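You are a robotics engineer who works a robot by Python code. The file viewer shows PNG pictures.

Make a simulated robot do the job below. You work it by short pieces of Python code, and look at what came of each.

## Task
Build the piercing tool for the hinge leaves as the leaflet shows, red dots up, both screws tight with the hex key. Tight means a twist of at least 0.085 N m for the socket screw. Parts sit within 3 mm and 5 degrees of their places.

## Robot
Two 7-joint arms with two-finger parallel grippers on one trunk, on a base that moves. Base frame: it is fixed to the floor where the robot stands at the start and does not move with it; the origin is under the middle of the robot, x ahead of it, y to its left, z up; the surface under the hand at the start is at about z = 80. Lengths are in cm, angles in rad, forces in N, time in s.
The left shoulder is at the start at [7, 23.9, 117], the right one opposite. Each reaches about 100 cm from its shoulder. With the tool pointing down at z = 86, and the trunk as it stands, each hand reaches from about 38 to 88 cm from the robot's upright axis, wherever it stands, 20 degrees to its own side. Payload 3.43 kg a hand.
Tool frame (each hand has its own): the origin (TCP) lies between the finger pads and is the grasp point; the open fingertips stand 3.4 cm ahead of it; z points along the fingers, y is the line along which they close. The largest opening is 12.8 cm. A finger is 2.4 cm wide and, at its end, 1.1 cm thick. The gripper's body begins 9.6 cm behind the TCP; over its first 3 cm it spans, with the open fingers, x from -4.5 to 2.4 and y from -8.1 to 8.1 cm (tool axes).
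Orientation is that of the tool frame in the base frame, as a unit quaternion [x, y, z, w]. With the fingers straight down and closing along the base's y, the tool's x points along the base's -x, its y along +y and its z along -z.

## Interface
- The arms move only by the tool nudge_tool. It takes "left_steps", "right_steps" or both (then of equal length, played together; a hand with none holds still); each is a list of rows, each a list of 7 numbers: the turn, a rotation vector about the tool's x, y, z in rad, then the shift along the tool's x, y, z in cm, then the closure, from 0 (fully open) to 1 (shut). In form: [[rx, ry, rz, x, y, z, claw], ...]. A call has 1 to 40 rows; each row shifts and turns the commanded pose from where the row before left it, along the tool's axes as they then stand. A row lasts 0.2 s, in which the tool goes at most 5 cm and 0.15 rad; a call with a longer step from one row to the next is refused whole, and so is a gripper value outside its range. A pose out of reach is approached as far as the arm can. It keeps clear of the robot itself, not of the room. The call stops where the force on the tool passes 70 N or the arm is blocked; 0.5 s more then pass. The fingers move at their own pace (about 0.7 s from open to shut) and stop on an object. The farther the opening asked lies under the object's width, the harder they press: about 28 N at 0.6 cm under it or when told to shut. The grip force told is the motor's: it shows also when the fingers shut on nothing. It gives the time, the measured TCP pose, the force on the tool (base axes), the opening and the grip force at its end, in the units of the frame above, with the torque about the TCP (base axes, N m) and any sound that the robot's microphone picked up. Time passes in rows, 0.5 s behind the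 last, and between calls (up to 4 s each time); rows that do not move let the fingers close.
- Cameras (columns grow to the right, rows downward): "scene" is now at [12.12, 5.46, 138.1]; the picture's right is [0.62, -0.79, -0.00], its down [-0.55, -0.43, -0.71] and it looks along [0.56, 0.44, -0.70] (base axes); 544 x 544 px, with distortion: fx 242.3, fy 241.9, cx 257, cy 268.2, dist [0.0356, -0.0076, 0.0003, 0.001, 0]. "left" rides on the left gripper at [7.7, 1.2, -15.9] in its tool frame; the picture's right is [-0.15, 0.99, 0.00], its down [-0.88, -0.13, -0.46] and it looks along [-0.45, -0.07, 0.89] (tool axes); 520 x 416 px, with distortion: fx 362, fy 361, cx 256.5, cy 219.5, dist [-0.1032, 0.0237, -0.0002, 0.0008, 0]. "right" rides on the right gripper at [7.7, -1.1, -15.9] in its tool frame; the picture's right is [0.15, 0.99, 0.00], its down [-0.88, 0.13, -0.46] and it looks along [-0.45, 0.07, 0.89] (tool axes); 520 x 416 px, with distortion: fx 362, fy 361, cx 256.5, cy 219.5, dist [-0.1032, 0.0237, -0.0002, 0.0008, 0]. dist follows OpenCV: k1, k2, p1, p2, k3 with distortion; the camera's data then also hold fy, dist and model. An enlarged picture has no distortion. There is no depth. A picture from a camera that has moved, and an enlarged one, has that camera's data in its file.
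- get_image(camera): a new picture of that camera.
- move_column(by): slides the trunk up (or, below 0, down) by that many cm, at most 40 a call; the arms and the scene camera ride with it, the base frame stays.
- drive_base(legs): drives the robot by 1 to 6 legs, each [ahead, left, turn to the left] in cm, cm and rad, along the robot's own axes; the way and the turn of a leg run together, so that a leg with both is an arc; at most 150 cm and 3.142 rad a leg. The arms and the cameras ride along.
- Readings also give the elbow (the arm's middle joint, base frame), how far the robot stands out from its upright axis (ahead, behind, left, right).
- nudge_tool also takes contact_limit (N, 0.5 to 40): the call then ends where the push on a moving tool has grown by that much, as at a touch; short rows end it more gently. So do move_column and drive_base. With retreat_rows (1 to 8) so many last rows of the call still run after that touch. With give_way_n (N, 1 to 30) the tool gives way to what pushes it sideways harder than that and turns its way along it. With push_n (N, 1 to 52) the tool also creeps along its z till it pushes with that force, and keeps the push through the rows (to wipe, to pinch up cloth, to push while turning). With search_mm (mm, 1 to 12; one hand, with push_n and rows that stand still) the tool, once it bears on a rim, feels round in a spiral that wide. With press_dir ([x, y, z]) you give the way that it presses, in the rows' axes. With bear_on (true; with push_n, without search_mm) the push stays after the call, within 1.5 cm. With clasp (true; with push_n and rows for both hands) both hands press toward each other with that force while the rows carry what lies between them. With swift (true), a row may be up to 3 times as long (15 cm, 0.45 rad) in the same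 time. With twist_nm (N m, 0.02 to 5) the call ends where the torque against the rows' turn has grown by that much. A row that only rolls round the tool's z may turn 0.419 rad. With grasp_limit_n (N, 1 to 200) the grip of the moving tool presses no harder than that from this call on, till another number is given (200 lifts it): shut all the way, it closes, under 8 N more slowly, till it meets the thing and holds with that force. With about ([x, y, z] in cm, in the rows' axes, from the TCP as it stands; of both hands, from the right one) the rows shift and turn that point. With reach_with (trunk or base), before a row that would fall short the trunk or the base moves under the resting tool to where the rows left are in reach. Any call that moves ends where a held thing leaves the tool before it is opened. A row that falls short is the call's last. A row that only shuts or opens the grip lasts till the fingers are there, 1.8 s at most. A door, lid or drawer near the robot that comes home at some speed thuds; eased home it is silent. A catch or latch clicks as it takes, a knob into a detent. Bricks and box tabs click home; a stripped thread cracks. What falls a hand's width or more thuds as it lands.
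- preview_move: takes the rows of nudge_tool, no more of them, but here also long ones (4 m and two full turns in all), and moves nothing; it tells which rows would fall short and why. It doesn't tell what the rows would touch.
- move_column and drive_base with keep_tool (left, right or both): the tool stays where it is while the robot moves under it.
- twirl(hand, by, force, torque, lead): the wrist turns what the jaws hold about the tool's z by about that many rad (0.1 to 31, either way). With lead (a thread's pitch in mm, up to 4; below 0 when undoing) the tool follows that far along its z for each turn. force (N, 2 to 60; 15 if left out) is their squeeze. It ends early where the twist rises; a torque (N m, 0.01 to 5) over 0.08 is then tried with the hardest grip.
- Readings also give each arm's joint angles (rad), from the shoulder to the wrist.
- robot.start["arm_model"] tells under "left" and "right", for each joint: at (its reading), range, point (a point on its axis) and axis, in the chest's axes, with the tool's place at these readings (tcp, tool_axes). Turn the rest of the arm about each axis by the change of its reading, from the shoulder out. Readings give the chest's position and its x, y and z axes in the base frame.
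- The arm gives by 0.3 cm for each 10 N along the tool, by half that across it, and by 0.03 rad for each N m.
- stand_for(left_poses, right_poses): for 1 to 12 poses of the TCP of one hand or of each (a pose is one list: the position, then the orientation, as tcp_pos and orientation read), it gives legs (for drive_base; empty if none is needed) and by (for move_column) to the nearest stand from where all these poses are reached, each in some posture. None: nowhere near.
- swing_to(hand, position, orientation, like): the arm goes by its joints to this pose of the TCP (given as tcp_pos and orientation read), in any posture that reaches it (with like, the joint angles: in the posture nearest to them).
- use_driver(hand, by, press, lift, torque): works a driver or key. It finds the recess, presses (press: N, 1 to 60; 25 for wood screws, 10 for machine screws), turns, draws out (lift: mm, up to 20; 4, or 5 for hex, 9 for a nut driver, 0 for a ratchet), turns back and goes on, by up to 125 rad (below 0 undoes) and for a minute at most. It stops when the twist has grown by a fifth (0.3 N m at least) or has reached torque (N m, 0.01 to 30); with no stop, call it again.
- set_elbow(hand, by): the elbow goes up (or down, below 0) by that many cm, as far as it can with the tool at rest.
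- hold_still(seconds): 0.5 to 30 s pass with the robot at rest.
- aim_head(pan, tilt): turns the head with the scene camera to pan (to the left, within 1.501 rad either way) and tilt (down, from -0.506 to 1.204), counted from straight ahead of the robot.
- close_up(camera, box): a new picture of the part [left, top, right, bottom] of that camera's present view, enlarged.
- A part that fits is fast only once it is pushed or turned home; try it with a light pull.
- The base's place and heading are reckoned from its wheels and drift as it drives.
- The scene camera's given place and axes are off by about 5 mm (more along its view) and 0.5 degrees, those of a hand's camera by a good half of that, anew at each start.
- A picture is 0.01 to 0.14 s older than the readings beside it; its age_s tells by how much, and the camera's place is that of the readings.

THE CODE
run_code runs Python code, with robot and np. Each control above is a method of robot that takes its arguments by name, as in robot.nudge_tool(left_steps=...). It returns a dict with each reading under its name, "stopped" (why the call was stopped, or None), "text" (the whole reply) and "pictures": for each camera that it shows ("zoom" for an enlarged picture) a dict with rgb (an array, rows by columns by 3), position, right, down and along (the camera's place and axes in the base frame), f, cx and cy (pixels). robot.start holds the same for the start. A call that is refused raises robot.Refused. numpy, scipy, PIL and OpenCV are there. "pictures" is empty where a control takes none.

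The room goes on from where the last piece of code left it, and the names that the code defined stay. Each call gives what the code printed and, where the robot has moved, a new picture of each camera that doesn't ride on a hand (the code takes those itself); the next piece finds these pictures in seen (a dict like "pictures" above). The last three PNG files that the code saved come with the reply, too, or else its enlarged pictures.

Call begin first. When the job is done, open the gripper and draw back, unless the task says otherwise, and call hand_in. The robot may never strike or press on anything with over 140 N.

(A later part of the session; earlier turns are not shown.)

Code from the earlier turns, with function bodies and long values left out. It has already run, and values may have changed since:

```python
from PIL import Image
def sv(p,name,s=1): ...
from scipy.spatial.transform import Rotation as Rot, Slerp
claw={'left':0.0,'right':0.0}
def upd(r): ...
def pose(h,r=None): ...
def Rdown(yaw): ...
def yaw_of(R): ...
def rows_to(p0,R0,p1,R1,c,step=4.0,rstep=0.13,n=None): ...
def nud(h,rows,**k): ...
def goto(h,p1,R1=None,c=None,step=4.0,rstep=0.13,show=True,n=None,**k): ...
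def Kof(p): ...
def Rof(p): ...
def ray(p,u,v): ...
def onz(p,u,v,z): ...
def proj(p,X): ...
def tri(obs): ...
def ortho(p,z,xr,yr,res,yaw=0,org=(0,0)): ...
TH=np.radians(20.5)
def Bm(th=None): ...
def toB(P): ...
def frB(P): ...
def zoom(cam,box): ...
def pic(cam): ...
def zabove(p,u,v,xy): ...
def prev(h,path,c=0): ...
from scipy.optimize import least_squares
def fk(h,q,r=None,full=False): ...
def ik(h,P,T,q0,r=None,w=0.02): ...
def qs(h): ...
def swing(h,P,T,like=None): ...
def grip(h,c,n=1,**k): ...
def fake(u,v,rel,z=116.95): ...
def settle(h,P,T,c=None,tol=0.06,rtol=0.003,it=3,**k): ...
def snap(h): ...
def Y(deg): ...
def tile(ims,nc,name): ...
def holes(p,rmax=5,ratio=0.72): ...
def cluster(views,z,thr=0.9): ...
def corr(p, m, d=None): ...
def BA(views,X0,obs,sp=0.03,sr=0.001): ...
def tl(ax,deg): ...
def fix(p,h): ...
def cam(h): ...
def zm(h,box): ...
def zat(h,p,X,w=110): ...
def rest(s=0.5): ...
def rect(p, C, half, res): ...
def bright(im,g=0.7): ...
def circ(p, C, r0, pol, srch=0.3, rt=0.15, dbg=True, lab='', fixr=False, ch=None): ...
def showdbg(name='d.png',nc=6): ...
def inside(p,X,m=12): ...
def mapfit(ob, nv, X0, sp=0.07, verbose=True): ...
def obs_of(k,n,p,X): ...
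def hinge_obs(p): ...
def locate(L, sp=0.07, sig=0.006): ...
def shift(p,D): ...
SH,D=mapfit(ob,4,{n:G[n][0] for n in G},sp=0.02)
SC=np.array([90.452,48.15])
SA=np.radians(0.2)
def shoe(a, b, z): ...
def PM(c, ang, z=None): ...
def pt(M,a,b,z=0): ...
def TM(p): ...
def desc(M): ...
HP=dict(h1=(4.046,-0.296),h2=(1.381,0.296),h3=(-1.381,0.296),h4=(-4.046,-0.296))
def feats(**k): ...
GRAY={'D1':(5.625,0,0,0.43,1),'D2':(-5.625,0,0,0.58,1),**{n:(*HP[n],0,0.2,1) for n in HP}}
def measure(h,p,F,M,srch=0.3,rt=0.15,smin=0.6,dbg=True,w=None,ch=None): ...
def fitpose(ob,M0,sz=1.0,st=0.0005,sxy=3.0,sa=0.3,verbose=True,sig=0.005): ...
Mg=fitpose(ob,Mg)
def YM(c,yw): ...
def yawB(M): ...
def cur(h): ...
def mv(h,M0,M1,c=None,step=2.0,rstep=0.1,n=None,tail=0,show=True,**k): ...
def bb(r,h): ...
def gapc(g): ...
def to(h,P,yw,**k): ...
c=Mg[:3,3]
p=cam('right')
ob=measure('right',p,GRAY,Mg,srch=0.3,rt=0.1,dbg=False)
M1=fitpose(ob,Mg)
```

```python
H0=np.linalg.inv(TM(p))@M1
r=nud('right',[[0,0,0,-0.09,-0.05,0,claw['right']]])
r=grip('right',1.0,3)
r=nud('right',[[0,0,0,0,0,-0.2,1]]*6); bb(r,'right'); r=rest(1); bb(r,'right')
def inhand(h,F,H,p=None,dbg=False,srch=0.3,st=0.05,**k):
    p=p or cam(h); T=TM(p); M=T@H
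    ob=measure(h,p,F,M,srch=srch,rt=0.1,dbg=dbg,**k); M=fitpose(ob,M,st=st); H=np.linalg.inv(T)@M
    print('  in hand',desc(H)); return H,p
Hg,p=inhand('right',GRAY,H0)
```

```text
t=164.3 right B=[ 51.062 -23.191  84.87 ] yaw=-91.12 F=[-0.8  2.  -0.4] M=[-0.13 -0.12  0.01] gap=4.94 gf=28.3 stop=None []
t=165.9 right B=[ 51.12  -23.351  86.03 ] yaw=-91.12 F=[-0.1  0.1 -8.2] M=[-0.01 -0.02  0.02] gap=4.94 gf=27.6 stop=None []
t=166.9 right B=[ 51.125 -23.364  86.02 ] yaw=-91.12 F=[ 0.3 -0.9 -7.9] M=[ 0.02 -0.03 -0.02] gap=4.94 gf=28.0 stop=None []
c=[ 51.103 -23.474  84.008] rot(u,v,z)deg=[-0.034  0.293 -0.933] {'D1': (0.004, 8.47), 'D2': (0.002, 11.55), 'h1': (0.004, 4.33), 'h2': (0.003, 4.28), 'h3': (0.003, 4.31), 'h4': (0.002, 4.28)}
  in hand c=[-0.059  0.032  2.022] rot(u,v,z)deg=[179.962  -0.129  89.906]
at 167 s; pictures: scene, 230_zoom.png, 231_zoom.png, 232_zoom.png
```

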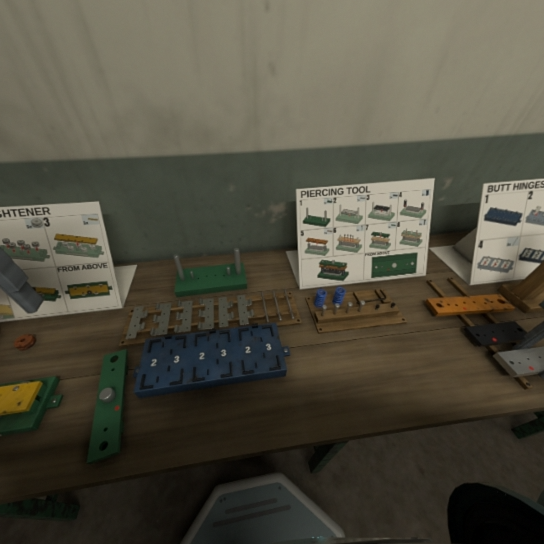

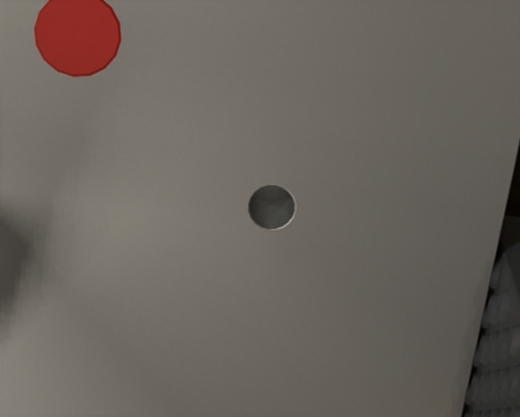

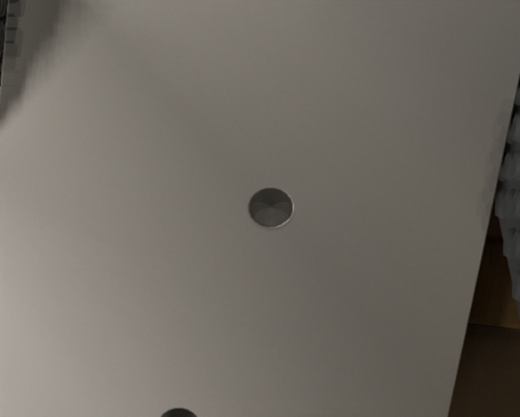

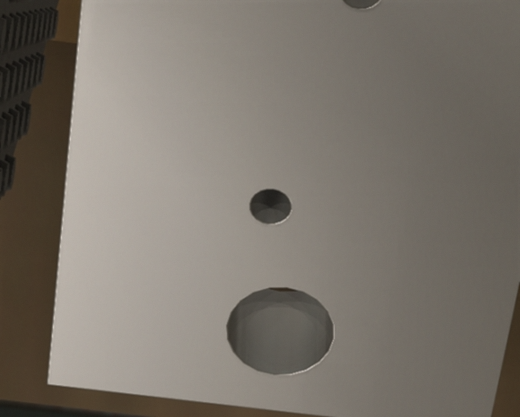

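```python
def camloc(h,extra=None,verbose=True):
    p=cam(h); L=hinge_obs(p)
    if len(L)>=3:
        D,e=locate(L)
        good=[l for l,x in zip(L,e) if x<0.05]
        if len(good)>=3: D,e=locate(good)
        if verbose: print('  landmarks',len(good),'D',D,'max',e.max().round(3))
        p=shift(p,D)
    else: print('  NO landmarks')
    return p
r=to('right',[51.1,-23.3,97],-91,step=2)
r=to('right',[58,15,101],-90,step=3)
r=to('right',[76,48,101],-90,step=3)
r=to('right',[90.4,48.15,100],-90,step=2); rest()
p=camloc('right'); print(desc(TM(p)))
Hg,p=inhand('right',GRAY,Hg,p=p)
Image.fromarray(bright(p['rgb'])).resize((1040,832)).save('a.png')
```

```text
t=169.3 right B=[ 51.067 -23.15   96.92 ] yaw=-91.12 F=[-0.3  0.1 -8. ] M=[ 0.04  0.04 -0.01] gap=4.94 gf=27.9 stop=None []
t=173.6 right B=[ 58.1    15.078 101.02 ] yaw=-89.88 F=[ 0.6 -1.  -8.5] M=[ 0.01 -0.    0.  ] gap=4.94 gf=28.1 stop=None []
t=177.6 right B=[ 75.845  48.148 101.31 ] yaw=-89.82 F=[-1.2  0.  -8.1] M=[-0.04  0.03  0.02] gap=4.94 gf=27.9 stop=None []
t=179.8 right B=[90.167 48.248 99.52 ] yaw=-89.82 F=[ 0.4  0.1 -8.9] M=[ 0.   -0.02 -0.01] gap=4.94 gf=28.4 stop=None []
  landmarks 16 D [-0.025  0.017 -0.068] max 0.022
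c=[90.093 48.215 99.5  ] rot(u,v,z)deg=[179.973   0.102  90.044]
c=[90.124 48.157 97.502] rot(u,v,z)deg=[-0.029 -0.25   0.16 ] {'D1': (0.001, 8.56), 'D2': (0.001, 11.4), 'h1': (0.001, 4.25), 'h2': (0.002, 4.19), 'h3': (0.002, 4.15), 'h4': (0.001, 4.12)}
  in hand c=[-0.055  0.031  1.998] rot(u,v,z)deg=[-179.927    0.223   89.884]
at 180 s; pictures: scene, a.png
```

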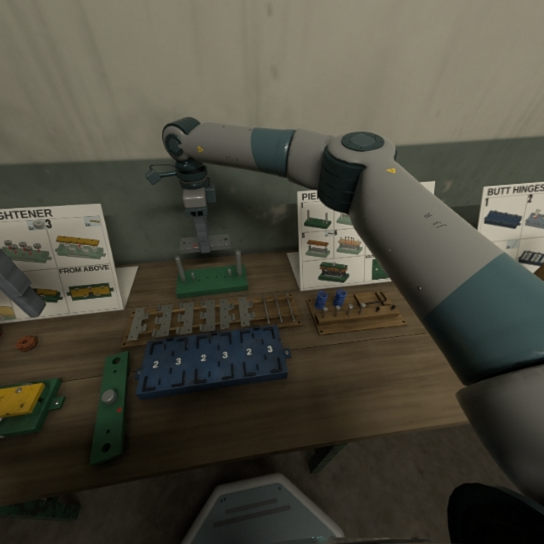

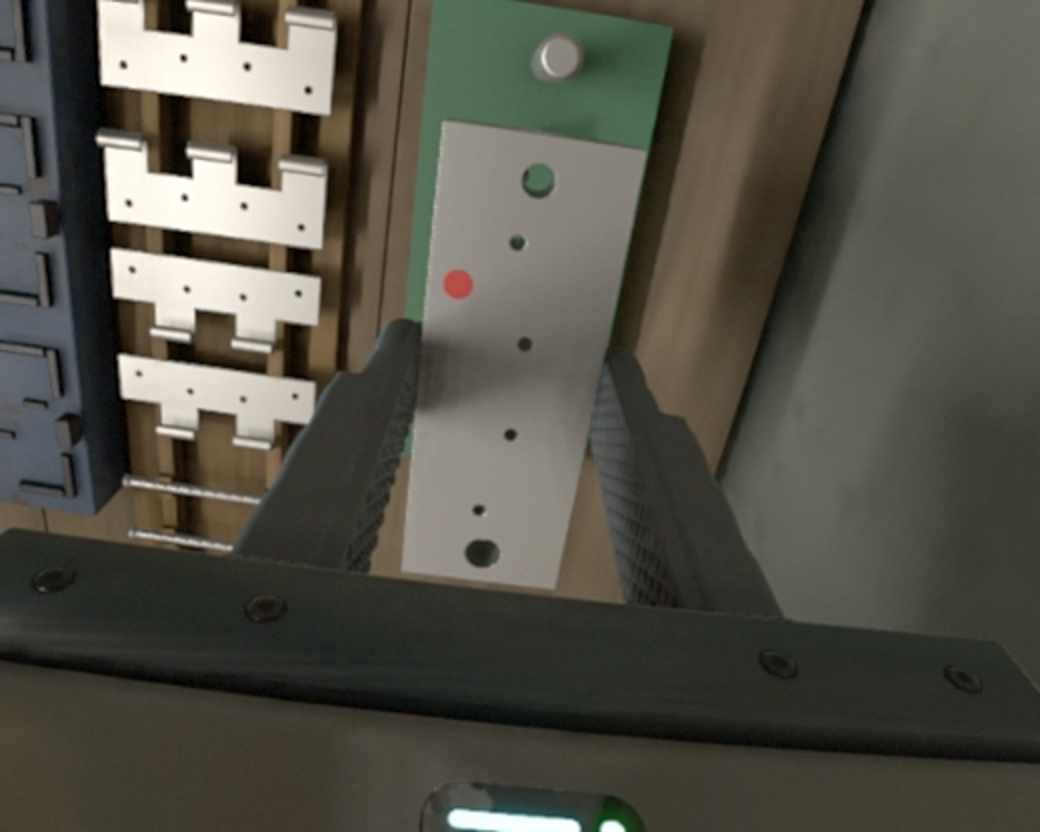

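```python
def align(h,H,Mt,tol=0.025,it=5,step=1.0,loc=None,**k):
    loc=loc or camloc
    for i in range(it):
        p=loc(h,verbose=False); T=TM(p); M=T@H
        e=Mt[:3,3]-M[:3,3]; ea=np.degrees(Rot.from_matrix(Mt[:3,:3]@M[:3,:3].T).as_rotvec())
        print('  err',e,'deg',ea)
        if np.linalg.norm(e[:2])<tol and abs(e[2])<0.1 and abs(ea[2])<0.12 and np.linalg.norm(ea[:2])<0.35: break
        if i==it-1: break
        r=mv(h,T,Mt@np.linalg.inv(H),step=step,show=False,tail=2,**k)
        if r['stopped']: bb(r,h); return loc(h)
    return p
def lvl(H):
    # in-hand pose with its small measured tilt removed
    G=H.copy(); a=np.arctan2(H[1,0],H[0,0]); G[:3,:3]=Rot.from_euler('z',a).as_matrix()@np.diag([1.,-1,-1]); return G
Hg=lvl(Hg)
p=align('right',Hg,PM(shoe(0,0,95.2),SA),it=2,step=1.5)
p=align('right',Hg,PM(shoe(0,0,87.7),SA),contact_limit=4)
Hg2,p=inhand('right',GRAY,Hg,p=p)
z=zat('right',p,frB(shoe(5.625,0,86.5)),w=90); z['position']=p['position']
X,rr,s=circ(z,SH['d1'],0.31,-1,srch=0.15,rt=0.05); print(X,SH['d1'],s)
Image.fromarray(bright(z['rgb'])).resize((1040,832)).save('b.png')
Image.fromarray(bright(p['rgb'])).resize((1040,832)).save('a.png'); showdbg()
```

```text
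err [ 0.328 -0.007 -2.301] deg [0.102 0.027 0.04 ]
  err [-0.067  0.026 -0.086] deg [ 0.169  0.138 -0.068]
  err [-0.067  0.026 -7.586] deg [ 0.169  0.138 -0.068]
  err [ 0.296  0.131 -0.204] deg [ 0.101 -0.536 -0.059]
  err [-0.071 -0.024 -0.068] deg [-0.195  0.289  0.488]
  err [-0.046  0.042  0.126] deg [-0.074  0.111 -0.047]
  err [-0.045 -0.074  0.01 ] deg [-0.019 -0.399 -0.029]
c=[90.497 48.215 87.67 ] rot(u,v,z)deg=[-0.014 -0.035  0.207] {'D1': (0.002, 8.49), 'D2': (0.002, 11.38), 'h1': (0.002, 4.23), 'h2': (0.002, 4.18), 'h3': (0.001, 4.14), 'h4': (0.001, 4.12)}
  in hand c=[-0.064  0.032  2.018] rot(u,v,z)deg=[179.965   0.433  89.906]
[90.538 53.749 85.598] [90.435 53.775 85.598] 0.2921677572185101
at 188 s; pictures: scene, b.png, a.png, d.png
```

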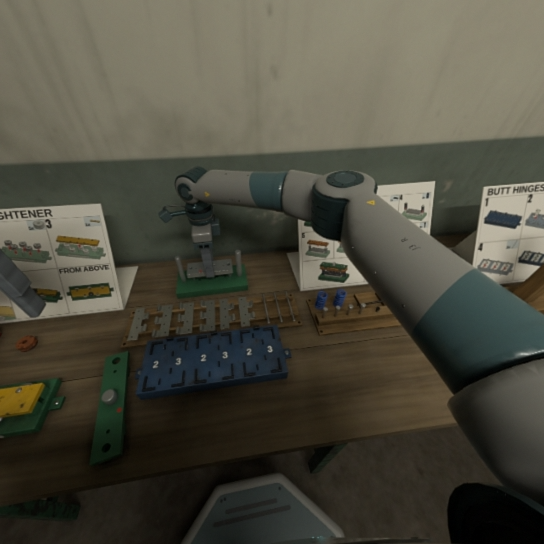

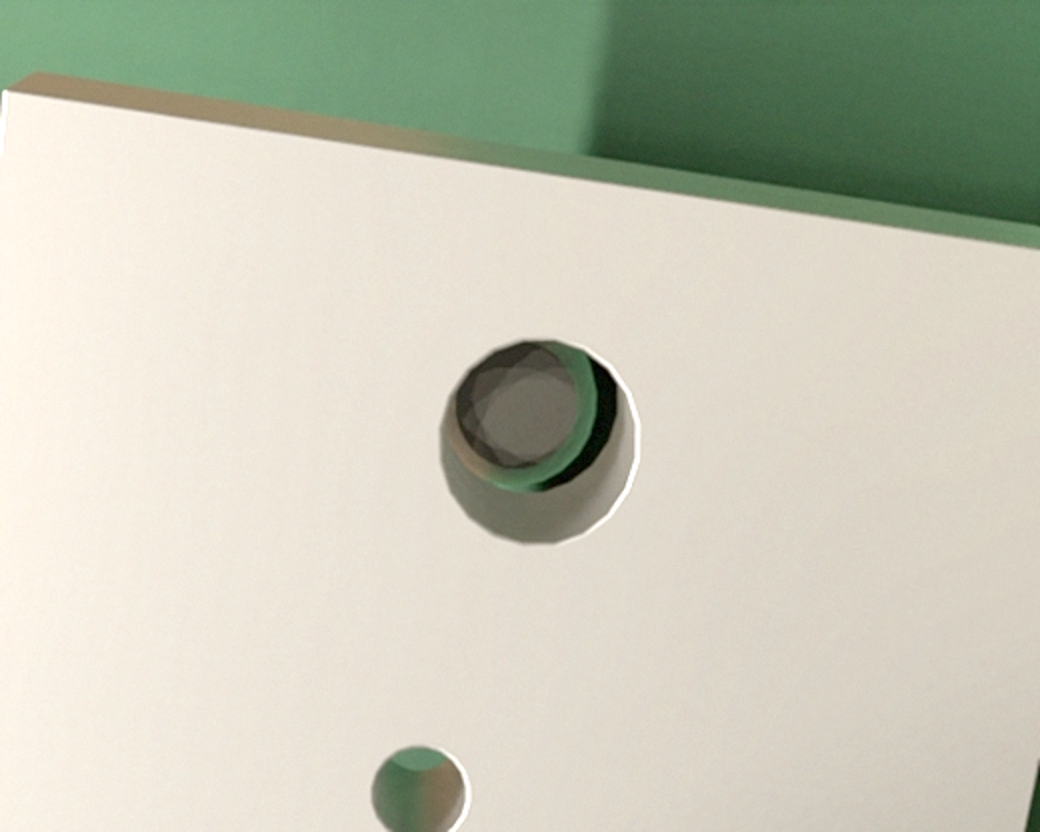

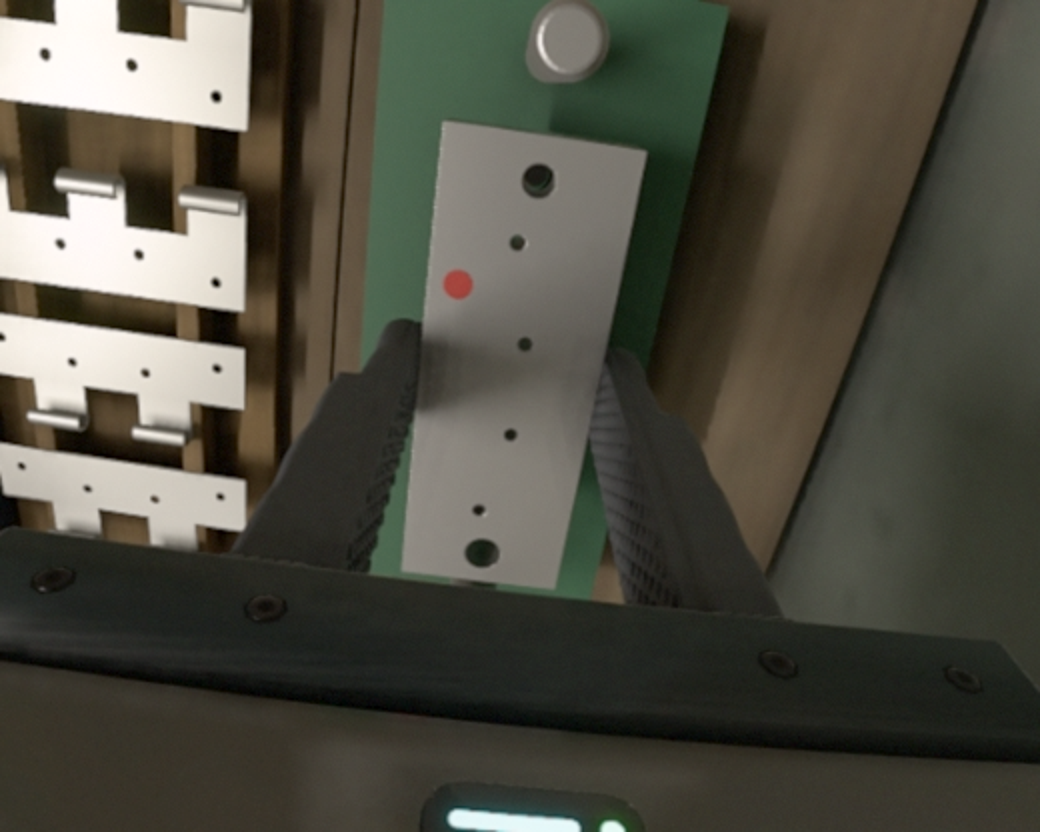

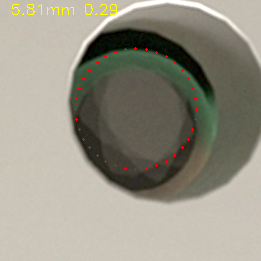

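```python
def rel(h,d,c=None,step=0.2,tail=0,show=True,**k):
    R=Bm().T@pose(h)[1]; d=np.array(d,float); n=max(1,int(np.ceil(np.linalg.norm(d)/step))); c=claw[h] if c is None else c
    rows=[[0,0,0]+[float(x) for x in R.T@d/n]+[c]]*n+[[0,0,0,0,0,0,c]]*tail
    for i in range(0,len(rows),40):
        r=nud(h,rows[i:i+40],**k)
        if r['stopped']: break
    if show: bb(r,h)
    return r
def where(h,H):
    p=camloc(h,verbose=False); M=TM(p)@H; print('  part',desc(M),'off',M[:2,3]-SC); return M,p
r=rel('right',[-0.04,-0.06,-0.3],tail=2); M,p=where('right',Hg)
r=rel('right',[0,0,-0.9],step=0.1,contact_limit=6); M,p=where('right',Hg)
Image.fromarray(bright(p['rgb'])).save('a.png')
```

```text
t=188.9 right B=[90.674 48.176 89.29 ] yaw=-89.88 F=[-0.6 -0.4 -8.4] M=[-0.    0.05  0.02] gap=4.94 gf=27.9 stop=None []
  part c=[90.524 48.11  87.428] rot(u,v,z)deg=[0.076 0.417 0.16 ] off [ 0.072 -0.04 ]
t=191.1 right B=[90.53  48.219 88.47 ] yaw=-89.88 F=[-0.5 -1.7 -7.3] M=[-0.03  0.03  0.03] gap=4.94 gf=28.1 stop=None []
  part c=[90.498 48.168 86.518] rot(u,v,z)deg=[0.035 0.573 0.258] off [0.046 0.018]
at 191 s; pictures: scene, a.png
```

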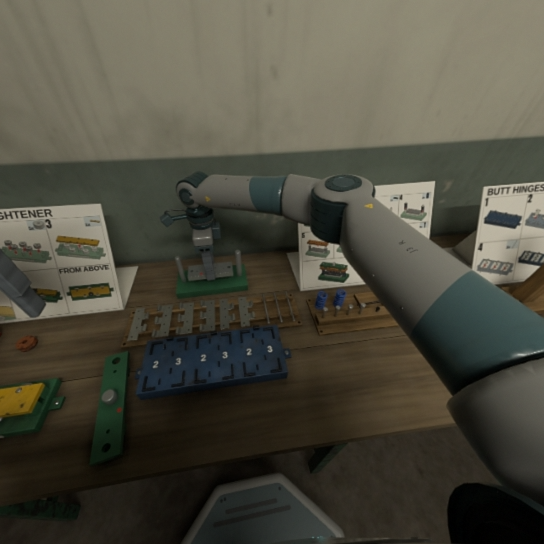

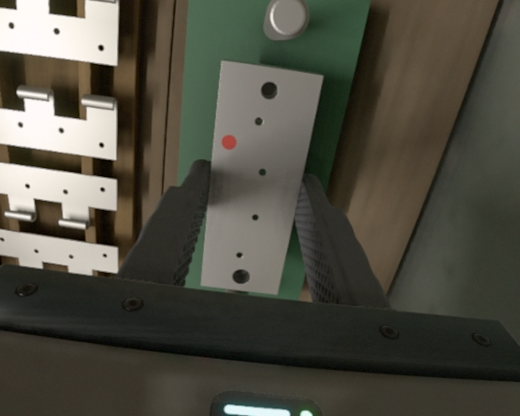

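```python
r=rel('right',[0,0,-2.7],step=0.12,contact_limit=9); r=rest(); bb(r,'right'); M,p=where('right',Hg)
H2,p=inhand('right',GRAY,Hg,p=p)
Image.fromarray(bright(p['rgb'])).save('a.png')
```

```text
t=196.4 right B=[90.67  48.167 86.14 ] yaw=-89.72 F=[-1.5 -0.7 -4.5] M=[ 0.   -0.09  0.  ] gap=4.94 gf=28.0 stop=stopped in row 23 (right hand): the force on the tool changed by as much as was asked; the commanded pose now lies on the row's line, as far along as the tool got []
t=196.9 right B=[90.67  48.167 86.14 ] yaw=-89.72 F=[-2.3 -0.1 -5.6] M=[-0.02 -0.06 -0.06] gap=4.94 gf=28.0 stop=None []
  part c=[90.489 48.159 84.26 ] rot(u,v,z)deg=[-0.035  0.201  0.235] off [0.037 0.009]
c=[90.491 48.14  84.216] rot(u,v,z)deg=[-0.295 -0.669  0.17 ] {'D2': (0.002, 11.63), 'h1': (0.002, 4.22), 'h2': (0.001, 4.18), 'h3': (0.001, 4.13), 'h4': (0.001, 4.12)}
  in hand c=[-0.074  0.033  2.042] rot(u,v,z)deg=[179.741   0.869  89.95 ]
at 197 s; pictures: scene, a.png
```

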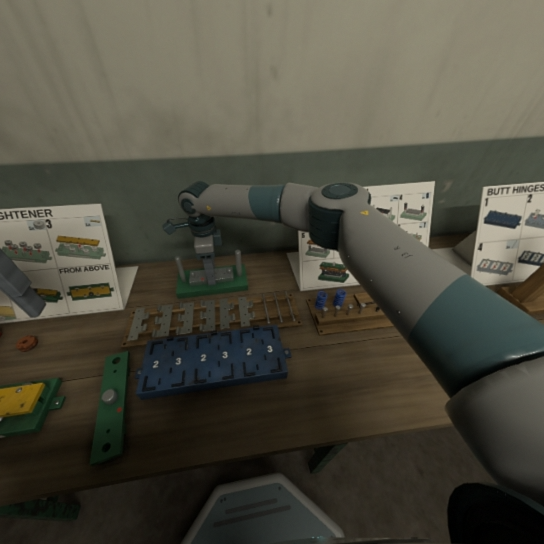

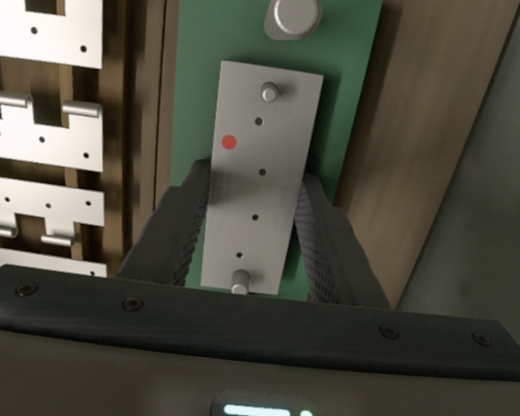

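```python
r=grip('right',gapc(6.6),2)
r=rel('right',[0,0,6],step=1); rest()
p=camloc('right'); F4={n:GRAY[n] for n in HP}
ob=measure('right',p,F4,PM(shoe(0,0,84.25),SA),dbg=False); Mgs=fitpose(ob,PM(shoe(0,0,84.25),SA))
r=rel('right',[0,0,8],step=2)
r=to('right',[72,44,101],-90,step=4)
r=to('right',[58,10,100],-90,step=4)
r=to('right',[59,-23.4,97],-91,step=4)
r=to('right',[59,-23.4,90],-91,c=gapc(6.4)); rest()
p=cam('right'); Mk=PM([59.05,-23.4,82.4],np.radians(-0.8))
BLACK=dict(GRAY)
ob=measure('right',p,BLACK,Mk,srch=0.4,rt=0.2); Mk=fitpose(ob,Mk); showdbg()
Image.fromarray(bright(p['rgb'])).resize((1040,832)).save('a.png')
```

```text
t=198.5 right B=[90.65  48.142 86.16 ] yaw=-89.88 F=[-1.2  0.  -0.1] M=[ 0.    0.   -0.01] gap=6.59 gf=0.0 stop=None []
t=200.2 right B=[90.62  48.346 92.22 ] yaw=-89.88 F=[ 0.3 -0.1 -0.1] M=[-0.01  0.01 -0.01] gap=6.59 gf=0.0 stop=None []
  landmarks 15 D [-0.223  0.047 -0.079] max 0.017
c=[90.478 48.158 84.253] rot(u,v,z)deg=[-0.001  0.     0.223] {'h1': (0.003, 4.18), 'h2': (0.004, 4.15), 'h3': (0.002, 4.1), 'h4': (0.002, 4.09)}
t=202.1 right B=[ 90.536  48.121 100.29 ] yaw=-89.88 F=[ 0.3 -0.5 -0.4] M=[ 0.04  0.02 -0.02] gap=6.59 gf=0.1 stop=None []
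t=203.8 right B=[ 71.919  43.957 101.06 ] yaw=-89.88 F=[-0.   0.2  0. ] M=[0.   0.04 0.01] gap=6.59 gf=0.0 stop=None []
t=206.4 right B=[ 57.852  10.046 100.26 ] yaw=-90.14 F=[-0.3  0.1  0.3] M=[-0.01  0.01  0.01] gap=6.59 gf=0.1 stop=None []
t=209.5 right B=[ 59.35  -23.354  97.13 ] yaw=-90.71 F=[ 0.1 -0.   0.2] M=[-0.01  0.    0.02] gap=6.59 gf=0.1 stop=None []
t=210.9 right B=[ 58.874 -23.571  89.62 ] yaw=-91.12 F=[-0.   0.4 -0.5] M=[-0.02 -0.    0.  ] gap=6.35 gf=0.1 stop=None []
c=[ 58.976 -23.552  82.546] rot(u,v,z)deg=[-0.001  0.    -0.951] {'D1': (0.001, 8.48), 'D2': (0.002, 11.49), 'h1': (0.001, 4.58), 'h2': (0.003, 4.56), 'h3': (0.002, 4.53), 'h4': (0.002, 4.52)}
at 211 s; pictures: scene, d.png, a.png
```

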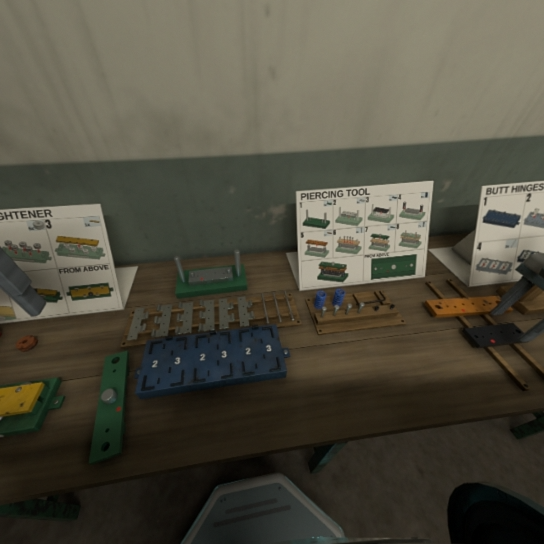

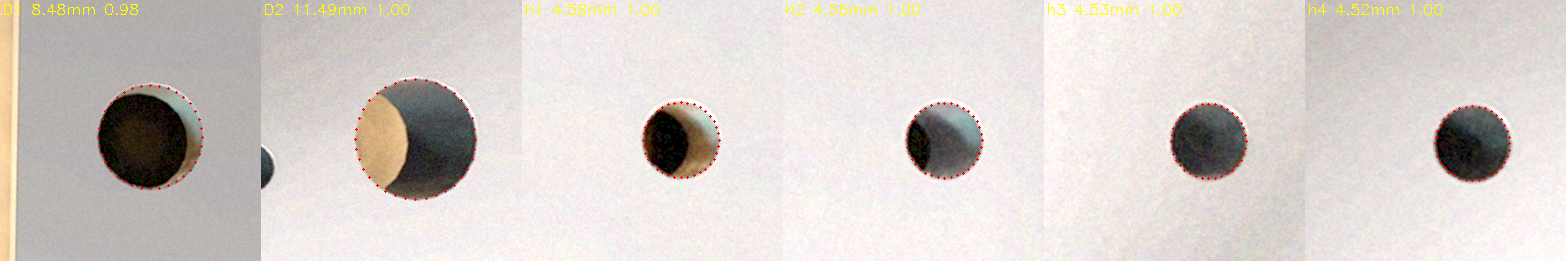

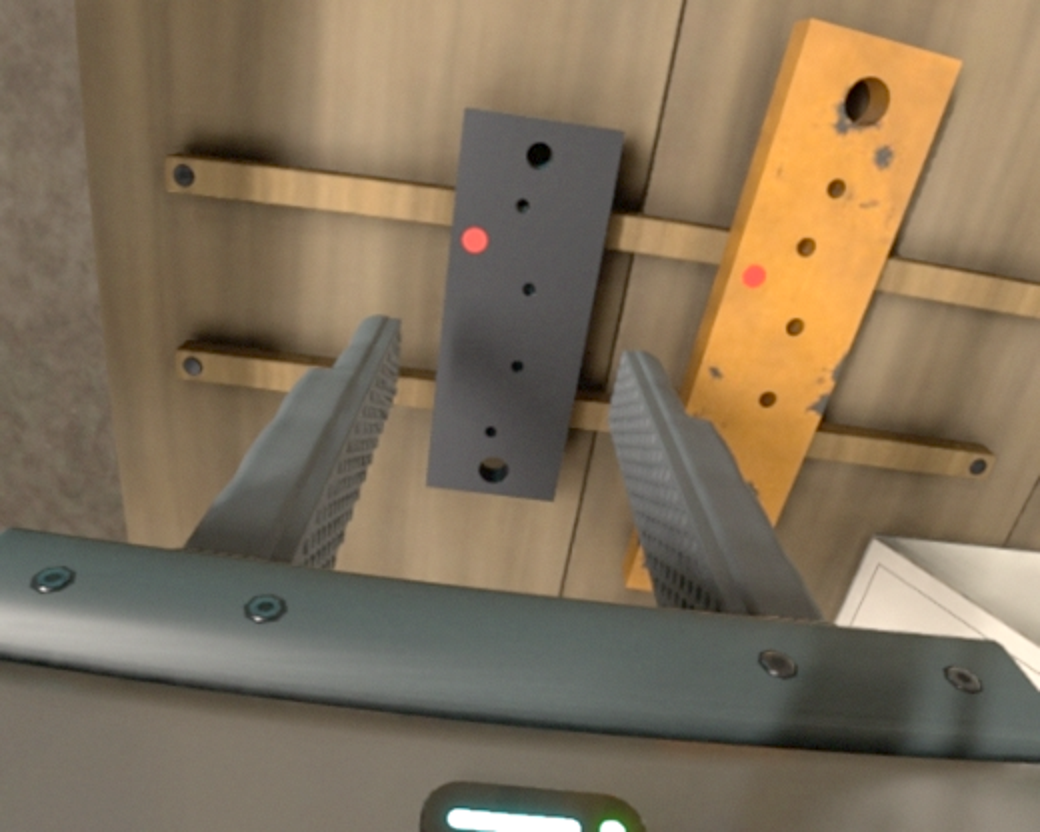

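```python
def approach(h,F,M,zin,gap,st=0.0005):
    # bring the part's top to tool z = zin, centred
    H=np.eye(4);H[:3,:3]=Rot.from_euler('z',np.pi/2).as_matrix()@np.diag([1.,-1,-1]);H[:3,3]=[0,0.03,zin]
    T=M@np.linalg.inv(H); T1=T.copy();T1[2,3]+=1.6
    r=mv(h,cur(h),T1,c=gapc(gap),step=1.5,tail=2,contact_limit=6)
    p=cam(h); ob=measure(h,p,F,M,srch=0.35,rt=0.1,dbg=False); M=fitpose(ob,M)
    r=mv(h,TM(p),M@np.linalg.inv(H),step=0.3,tail=2,contact_limit=5)
    p=cam(h); ob=measure(h,p,F,M,srch=0.35,rt=0.1,dbg=False); M=fitpose(ob,M)
    Hn=np.linalg.inv(TM(p))@M; print('in hand',desc(Hn)); return Hn,p,r
for n in HP: BLACK[n]=(*HP[n],0,0.225,1)
H0,p,r=approach('right',BLACK,Mk,2.4,6.4)
if not r['stopped'] and abs(H0[0,3])<0.2 and abs(H0[1,3])<0.25 and abs(H0[2,3]-2.4)<0.15:
    r=grip('right',1.0,3)
    r=nud('right',[[0,0,0,0,0,-0.2,1]]*6); r=rest(1); bb(r,'right')
    Hk,p=inhand('right',BLACK,H0)
Image.fromarray(bright(p['rgb'])).save('a.png')
```

```text
t=213.2 right B=[ 58.979 -23.546  86.55 ] yaw=-91.12 F=[-0.7 -0.6  0. ] M=[-0.02  0.01  0.04] gap=6.35 gf=0.0 stop=None []
c=[ 59.003 -23.528  82.42 ] rot(u,v,z)deg=[-0.001  0.    -0.905] {'D1': (0.002, 8.41), 'D2': (0.003, 11.34), 'h1': (0.003, 4.56), 'h2': (0.004, 4.52), 'h3': (0.003, 4.48), 'h4': (0.003, 4.48)}
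t=214.9 right B=[ 58.992 -23.369  84.98 ] yaw=-90.71 F=[-0.5 -0.4 -0.7] M=[0.   0.01 0.  ] gap=6.35 gf=0.0 stop=None []
c=[ 59.137 -23.424  82.437] rot(u,v,z)deg=[-0.001  0.001 -0.875] {'D1': (0.002, 8.45), 'D2': (0.001, 11.38), 'h1': (0.002, 4.57), 'h2': (0.003, 4.54), 'h3': (0.002, 4.53), 'h4': (0.002, 4.51)}
in hand c=[-0.107  0.172  2.528] rot(u,v,z)deg=[-179.961   -0.238   90.14 ]
t=215.9 right B=[ 59.042 -23.377  84.99 ] yaw=-90.71 F=[ 1.1 -0.7  1.1] M=[-0.22  0.07  0.04] gap=5.0 gf=27.7 stop=None []
t=218.5 right B=[ 59.035 -23.225  86.   ] yaw=-90.71 F=[ 0.1 -0.5 -7.3] M=[0.04 0.   0.  ] gap=5.0 gf=28.5 stop=None []
c=[ 59.026 -23.373  83.396] rot(u,v,z)deg=[ 0.023 -0.008 -0.905] {'D1': (0.001, 8.47), 'D2': (0.003, 11.37), 'h1': (0.001, 4.59), 'h2': (0.001, 4.55), 'h3': (0.002, 4.5), 'h4': (0.002, 4.49)}
  in hand c=[-0.098  0.034  2.525] rot(u,v,z)deg=[179.996  -0.051  90.108]
at 219 s; pictures: scene, a.png
```

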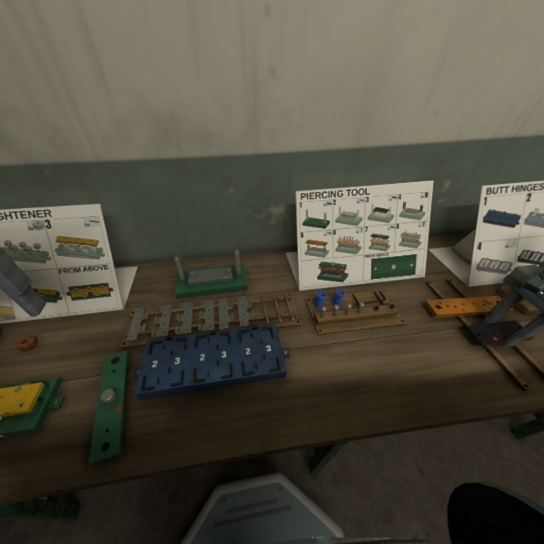

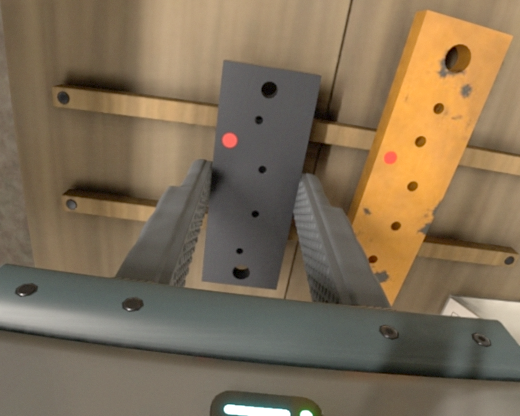

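```python
SC=np.array([90.465,48.153])
r=to('right',[58.5,-23.3,97],-91,step=2)
r=to('right',[58,15,101],-90,step=3)
r=to('right',[76,48,101],-90,step=3)
r=to('right',[90.4,48.15,100],-90,step=2); rest()
p=camloc('right'); Hk,p=inhand('right',BLACK,Hk,p=p,st=0.01); Hk=lvl(Hk)
p=align('right',Hk,PM(shoe(0,0,94.8),SA),it=2,step=1.5)
p=align('right',Hk,PM(shoe(0,0,87.25),SA),contact_limit=4,tol=0.045,it=6)
Image.fromarray(bright(p['rgb'])).save('a.png')
z=zat('right',p,frB(shoe(5.625,0,86.5)),w=90);Image.fromarray(bright(z['rgb'])).save('b.png')
```

```text
t=220.5 right B=[ 58.198 -23.265  97.23 ] yaw=-90.71 F=[-0.4 -0.  -6. ] M=[0.05 0.   0.  ] gap=5.0 gf=27.4 stop=None []
t=224.0 right B=[ 58.206  15.22  100.93 ] yaw=-90.14 F=[-0.5 -0.6 -6.6] M=[0.   0.01 0.  ] gap=5.0 gf=28.1 stop=None []
t=227.9 right B=[ 75.894  47.766 100.97 ] yaw=-89.72 F=[ 0.5 -0.2 -6.2] M=[-0.02 -0.03  0.03] gap=5.0 gf=27.9 stop=None []
t=230.1 right B=[ 90.365  48.292 100.07 ] yaw=-89.72 F=[-0.7 -0.3 -6.1] M=[-0.01  0.   -0.02] gap=5.0 gf=27.9 stop=None []
  landmarks 16 D [-0.141 -0.179  0.062] max 0.015
c=[90.286 48.07  97.48 ] rot(u,v,z)deg=[-0.023 -0.056 -0.025] {'D2': (0.001, 11.31), 'h2': (0.001, 4.53), 'h3': (0.001, 4.46), 'h4': (0.001, 4.46)}
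  in hand c=[-0.109  0.038  2.549] rot(u,v,z)deg=[179.913  -0.084  90.161]
  err [ 0.179  0.082 -2.68 ] deg [-0.064  0.139  0.225]
  err [-0.083 -0.085 -0.169] deg [ 0.023 -0.399  0.262]
  err [-0.083 -0.084 -7.719] deg [ 0.023 -0.399  0.262]
  err [-0.098 -0.038  0.036] deg [ 0.249 -0.106  0.141]
  err [ 0.045 -0.035 -0.065] deg [-0.324  0.004 -0.371]
  err [ 0.019  0.04  -0.019] deg [-0.062  0.406  0.125]
  err [-0.013  0.057  0.032] deg [ 0.322 -0.289  0.171]
  err [0.015 0.008 0.079] deg [-0.214  0.105 -0.36 ]
at 239 s; pictures: scene, a.png, b.png
```

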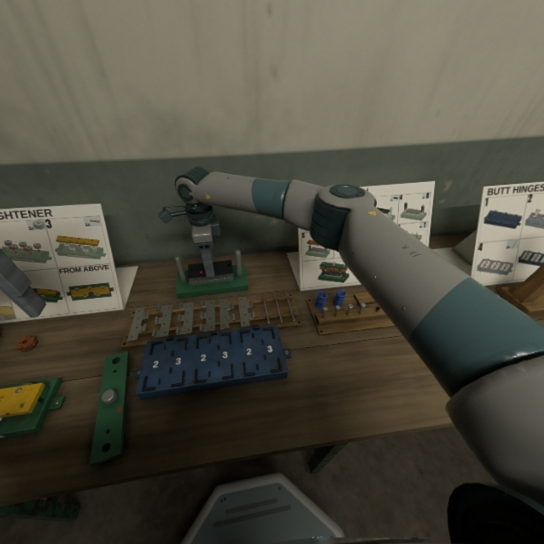

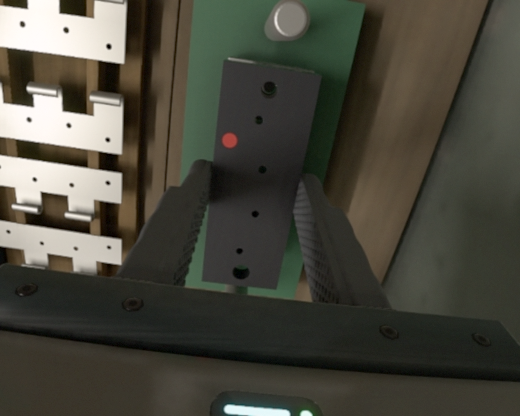

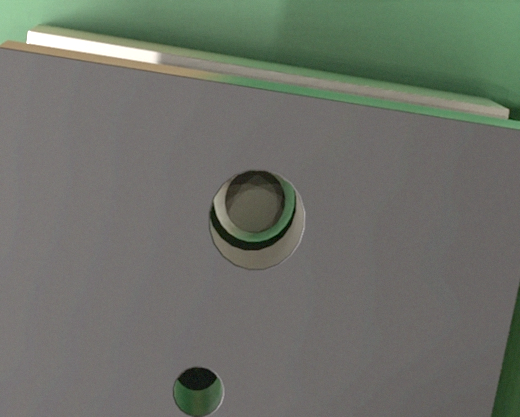

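```python
r=rel('right',[0,0,-2.2],step=0.1,contact_limit=8); r=rest(); bb(r,'right'); M,p=where('right',Hk)
Image.fromarray(bright(p['rgb'])).save('a.png')
```

```text
t=244.0 right B=[90.627 48.365 87.84 ] yaw=-89.56 F=[-1.2  0.3 -3.5] M=[-0.09 -0.09 -0.12] gap=5.0 gf=28.4 stop=stopped in row 22 (right hand): the force on the tool changed by as much as was asked; the commanded pose now lies on the row's line, as far along as the tool got []
t=244.5 right B=[90.627 48.365 87.84 ] yaw=-89.56 F=[-0.9  0.2 -5.3] M=[-0.08 -0.04 -0.06] gap=5.0 gf=28.2 stop=None []
  part c=[90.484 48.145 85.426] rot(u,v,z)deg=[ 0.135 -0.167  0.27 ] off [ 0.019 -0.008]
at 245 s; pictures: scene, a.png
```

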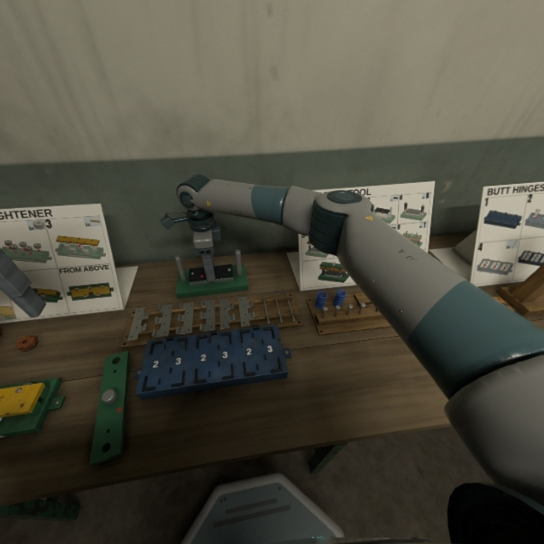

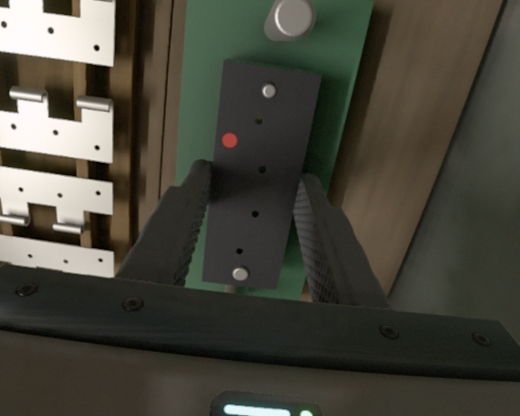

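```python
r=grip('right',gapc(6.6),2)
r=rel('right',[0,0,5],step=1); rest()
p=camloc('right'); F4={n:BLACK[n] for n in HP}
ob=measure('right',p,F4,PM(shoe(0,0,85.45),SA),dbg=False); Mks=fitpose(ob,PM(shoe(0,0,85.45),SA))
r=rel('right',[0,0,8],step=2)
r=to('right',[72,42,101],-90,step=4)
trv=[]
for P,yw in [([69,10,99],-90),([69,9,100],0),([66,8,99],-180)]:
    r=to('right',P,yw,step=4,c=0 if yw==0 else None); rest(); print(qs('right'))
    trv.append(cam('right'))
tile([bright(p['rgb']) for p in trv],3,'a.png')
o=[bright(rect(p,[72,8,82],14,0.04)[0])[150:550] for p in trv]; tile(o,2,'b.png')
```

```text
t=245.3 right B=[90.707 48.292 87.88 ] yaw=-89.56 F=[ 0.3 -0.1 -0.2] M=[0.02 0.02 0.03] gap=6.59 gf=0.1 stop=None []
t=246.9 right B=[90.475 48.528 92.72 ] yaw=-89.56 F=[ 0.4  0.1 -0.6] M=[ 0.01 -0.01  0.02] gap=6.59 gf=0.1 stop=None []
  landmarks 15 D [-0.232 -0.006  0.046] max 0.01
c=[90.479 48.156 85.444] rot(u,v,z)deg=[ 0.003 -0.001  0.353] {'h1': (0.005, 4.71), 'h2': (0.012, 4.45), 'h3': (0.003, 4.45), 'h4': (0.003, 4.48)}
t=248.8 right B=[ 90.558  48.294 100.78 ] yaw=-89.56 F=[ 0.4  0.3 -0.3] M=[0.01 0.02 0.02] gap=6.59 gf=0.0 stop=None []
t=250.5 right B=[ 72.358  42.192 101.06 ] yaw=-89.56 F=[-0.8  0.2  0.3] M=[-0.01 -0.01  0.03] gap=6.59 gf=0.0 stop=None []
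t=252.9 right B=[68.472 10.068 99.14 ] yaw=-89.88 F=[-0.3  0.2  0.3] M=[-0.01 -0.01 -0.02] gap=6.59 gf=0.0 stop=None []
[ 1.623  1.115 -1.436  2.157 -1.452  1.705 -0.503]
t=258.0 right B=[69.035  9.004 99.64 ] yaw=0.01 F=[ 1.  -0.4  0.4] M=[-0.02  0.02  0.01] gap=12.78 gf=0.0 stop=None []
[ 1.604  1.117 -1.393  2.128 -1.449  1.742 -2.114]
t=265.5 right B=[65.975  7.874 99.13 ] yaw=-179.63 F=[-0.5  1.5  0.2] M=[ 0.02  0.02 -0.02] gap=12.78 gf=0.1 stop=None []
[ 1.702  1.192 -1.503  2.21  -1.417  1.693  1.031]
at 266 s; pictures: scene, a.png, b.png
```

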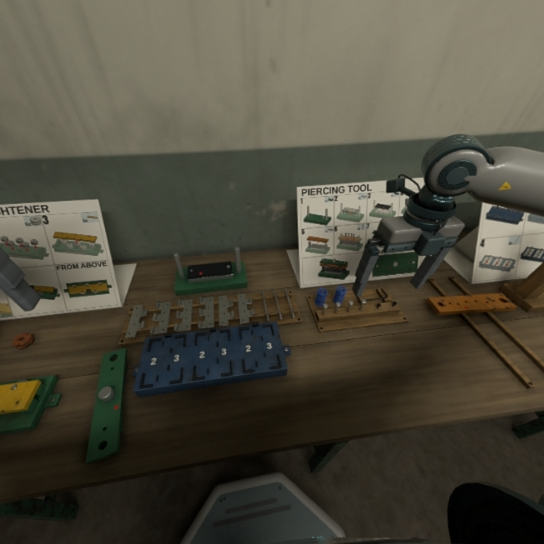

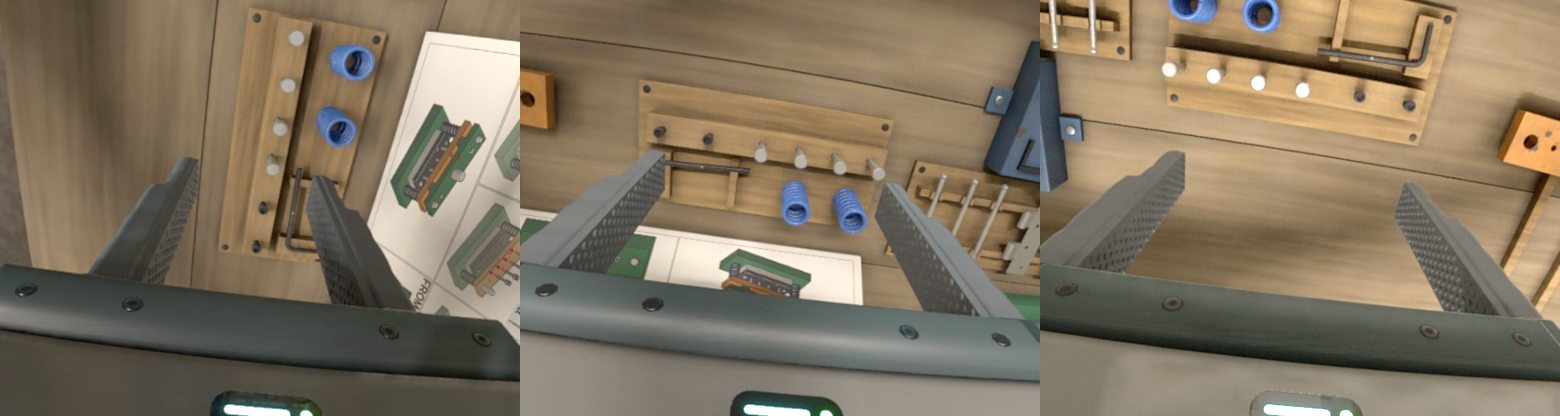

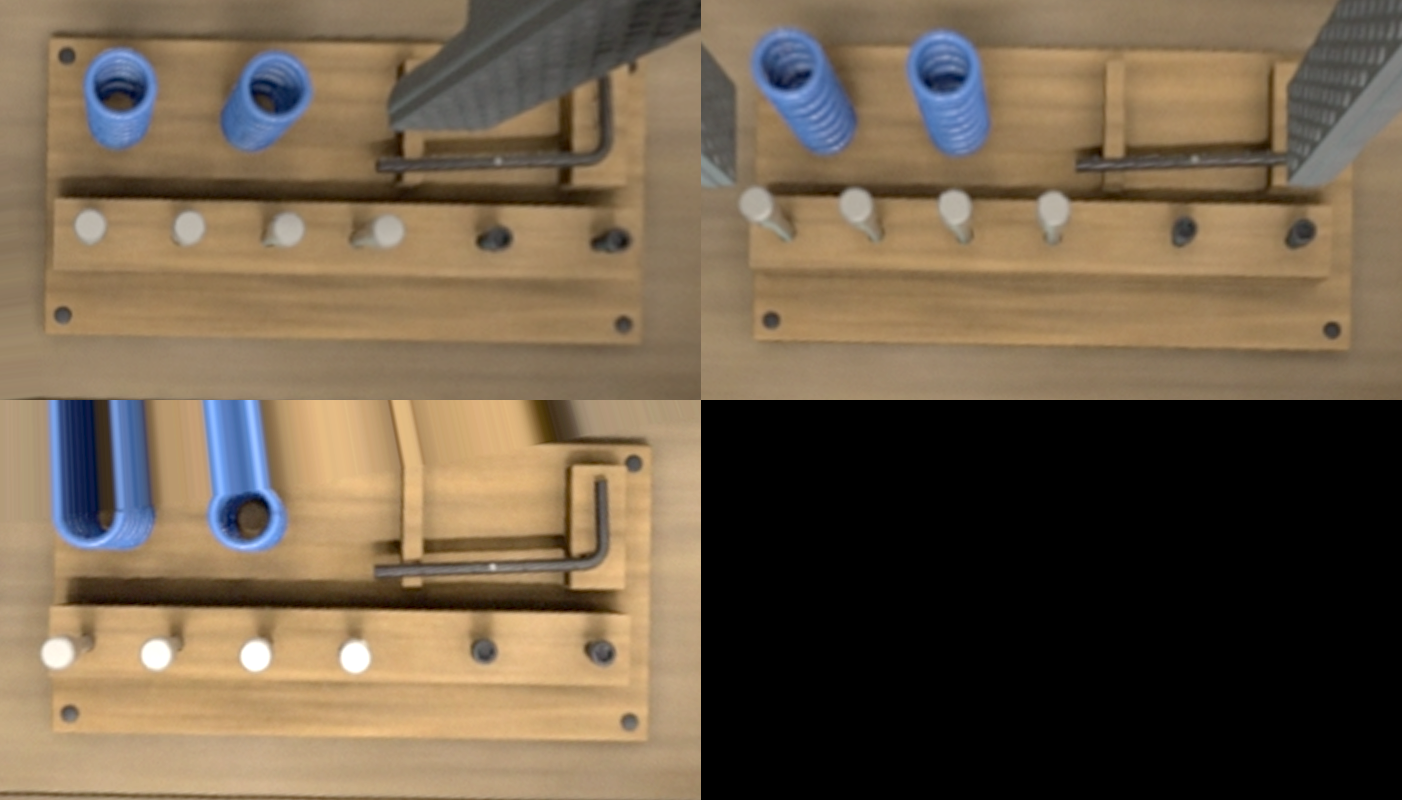

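```python
def rr_(k,x,y): 
    X=np.array([72-(y+150-350)*0.04,8-(x-350)*0.04,82]); return obs_of(k,'',trv[k],X)
pts={'sA':[(0,121,83),(1,87,63)],'sB':[(0,276,86),(1,242,65)],
'P1':[(0,90,226),(1,56,204),(2,57,252)],'P2':[(0,189,227),(1,154,206),(2,156,253)],'P3':[(0,287,229),(1,254,208),(2,255,255)],'P4':[(0,388,231),(1,353,210),(2,354,256)],
'S1':[(0,498,239),(1,483,229),(2,484,251)],'S2':[(0,615,241),(1,602,232),(2,602,253)],
'c1':[(0,63,315),(1,70,320),(2,69,313)],'c2':[(0,623,324),(1,631,330),(2,629,322)],'ktip':[(0,377,165),(1,375,165),(2,374,171)],'sAb':[(0,120,116),(1,124,121)],'sBb':[(0,254,118),(1,257,123)]}
ob=[(k,n,*rr_(k,x,y)[2:]) for n in pts for k,x,y in pts[n]]
TR,D=mapfit(ob,3,{n:[72,8,83] for n in pts})
r=to('right',[70,14,98],-90,step=4,c=0.5); rest(); p=cam('right')
ims=[bright(zat('right',p,frB(TR[n]-[0,0,1.5]),w=110)['rgb']) for n in ['sA','sB','P3','P4']]
tile(ims,2,'a.png')
z=zoom('scene',[300,270,410,340]); sv(z,'b.png',2)
```

```text
sA [75.388 17.167 86.549] [0.013 0.012]
sB [75.296 11.802 86.564] [0.004 0.004]
P1 [70.458 18.227 86.626] [0.012 0.012 0.003]
P2 [70.415 14.824 86.595] [0.01  0.017 0.007]
P3 [70.352 11.405 86.529] [0.011 0.018 0.009]
P4 [70.288  7.957 86.551] [0.028 0.005 0.035]
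S1 [70.225  3.093 84.336] [0.034 0.017 0.021]
S2 [70.141 -1.362 84.199] [0.024 0.026 0.004]
c1 [67.355 19.447 81.352] [0.011 0.008 0.005]
c2 [66.973 -3.434 81.258] [0.004 0.003 0.003]
ktip [73.201  7.076 82.706] [0.026 0.009 0.026]
sAb [75.338 17.141 81.735] [0.031 0.022]
sBb [75.222 11.767 81.879] [0.033 0.043]
D [[-0.051 -0.064 -0.006]
 [ 0.056  0.043 -0.02 ]
 [ 0.001 -0.001  0.011]]
t=269.9 right B=[69.973 13.969 97.96 ] yaw=-90.14 F=[ 0.9  0.6 -0.3] M=[-0.   -0.01  0.  ] gap=6.33 gf=0.0 stop=None []
at 270 s; pictures: scene, a.png, b.png
```

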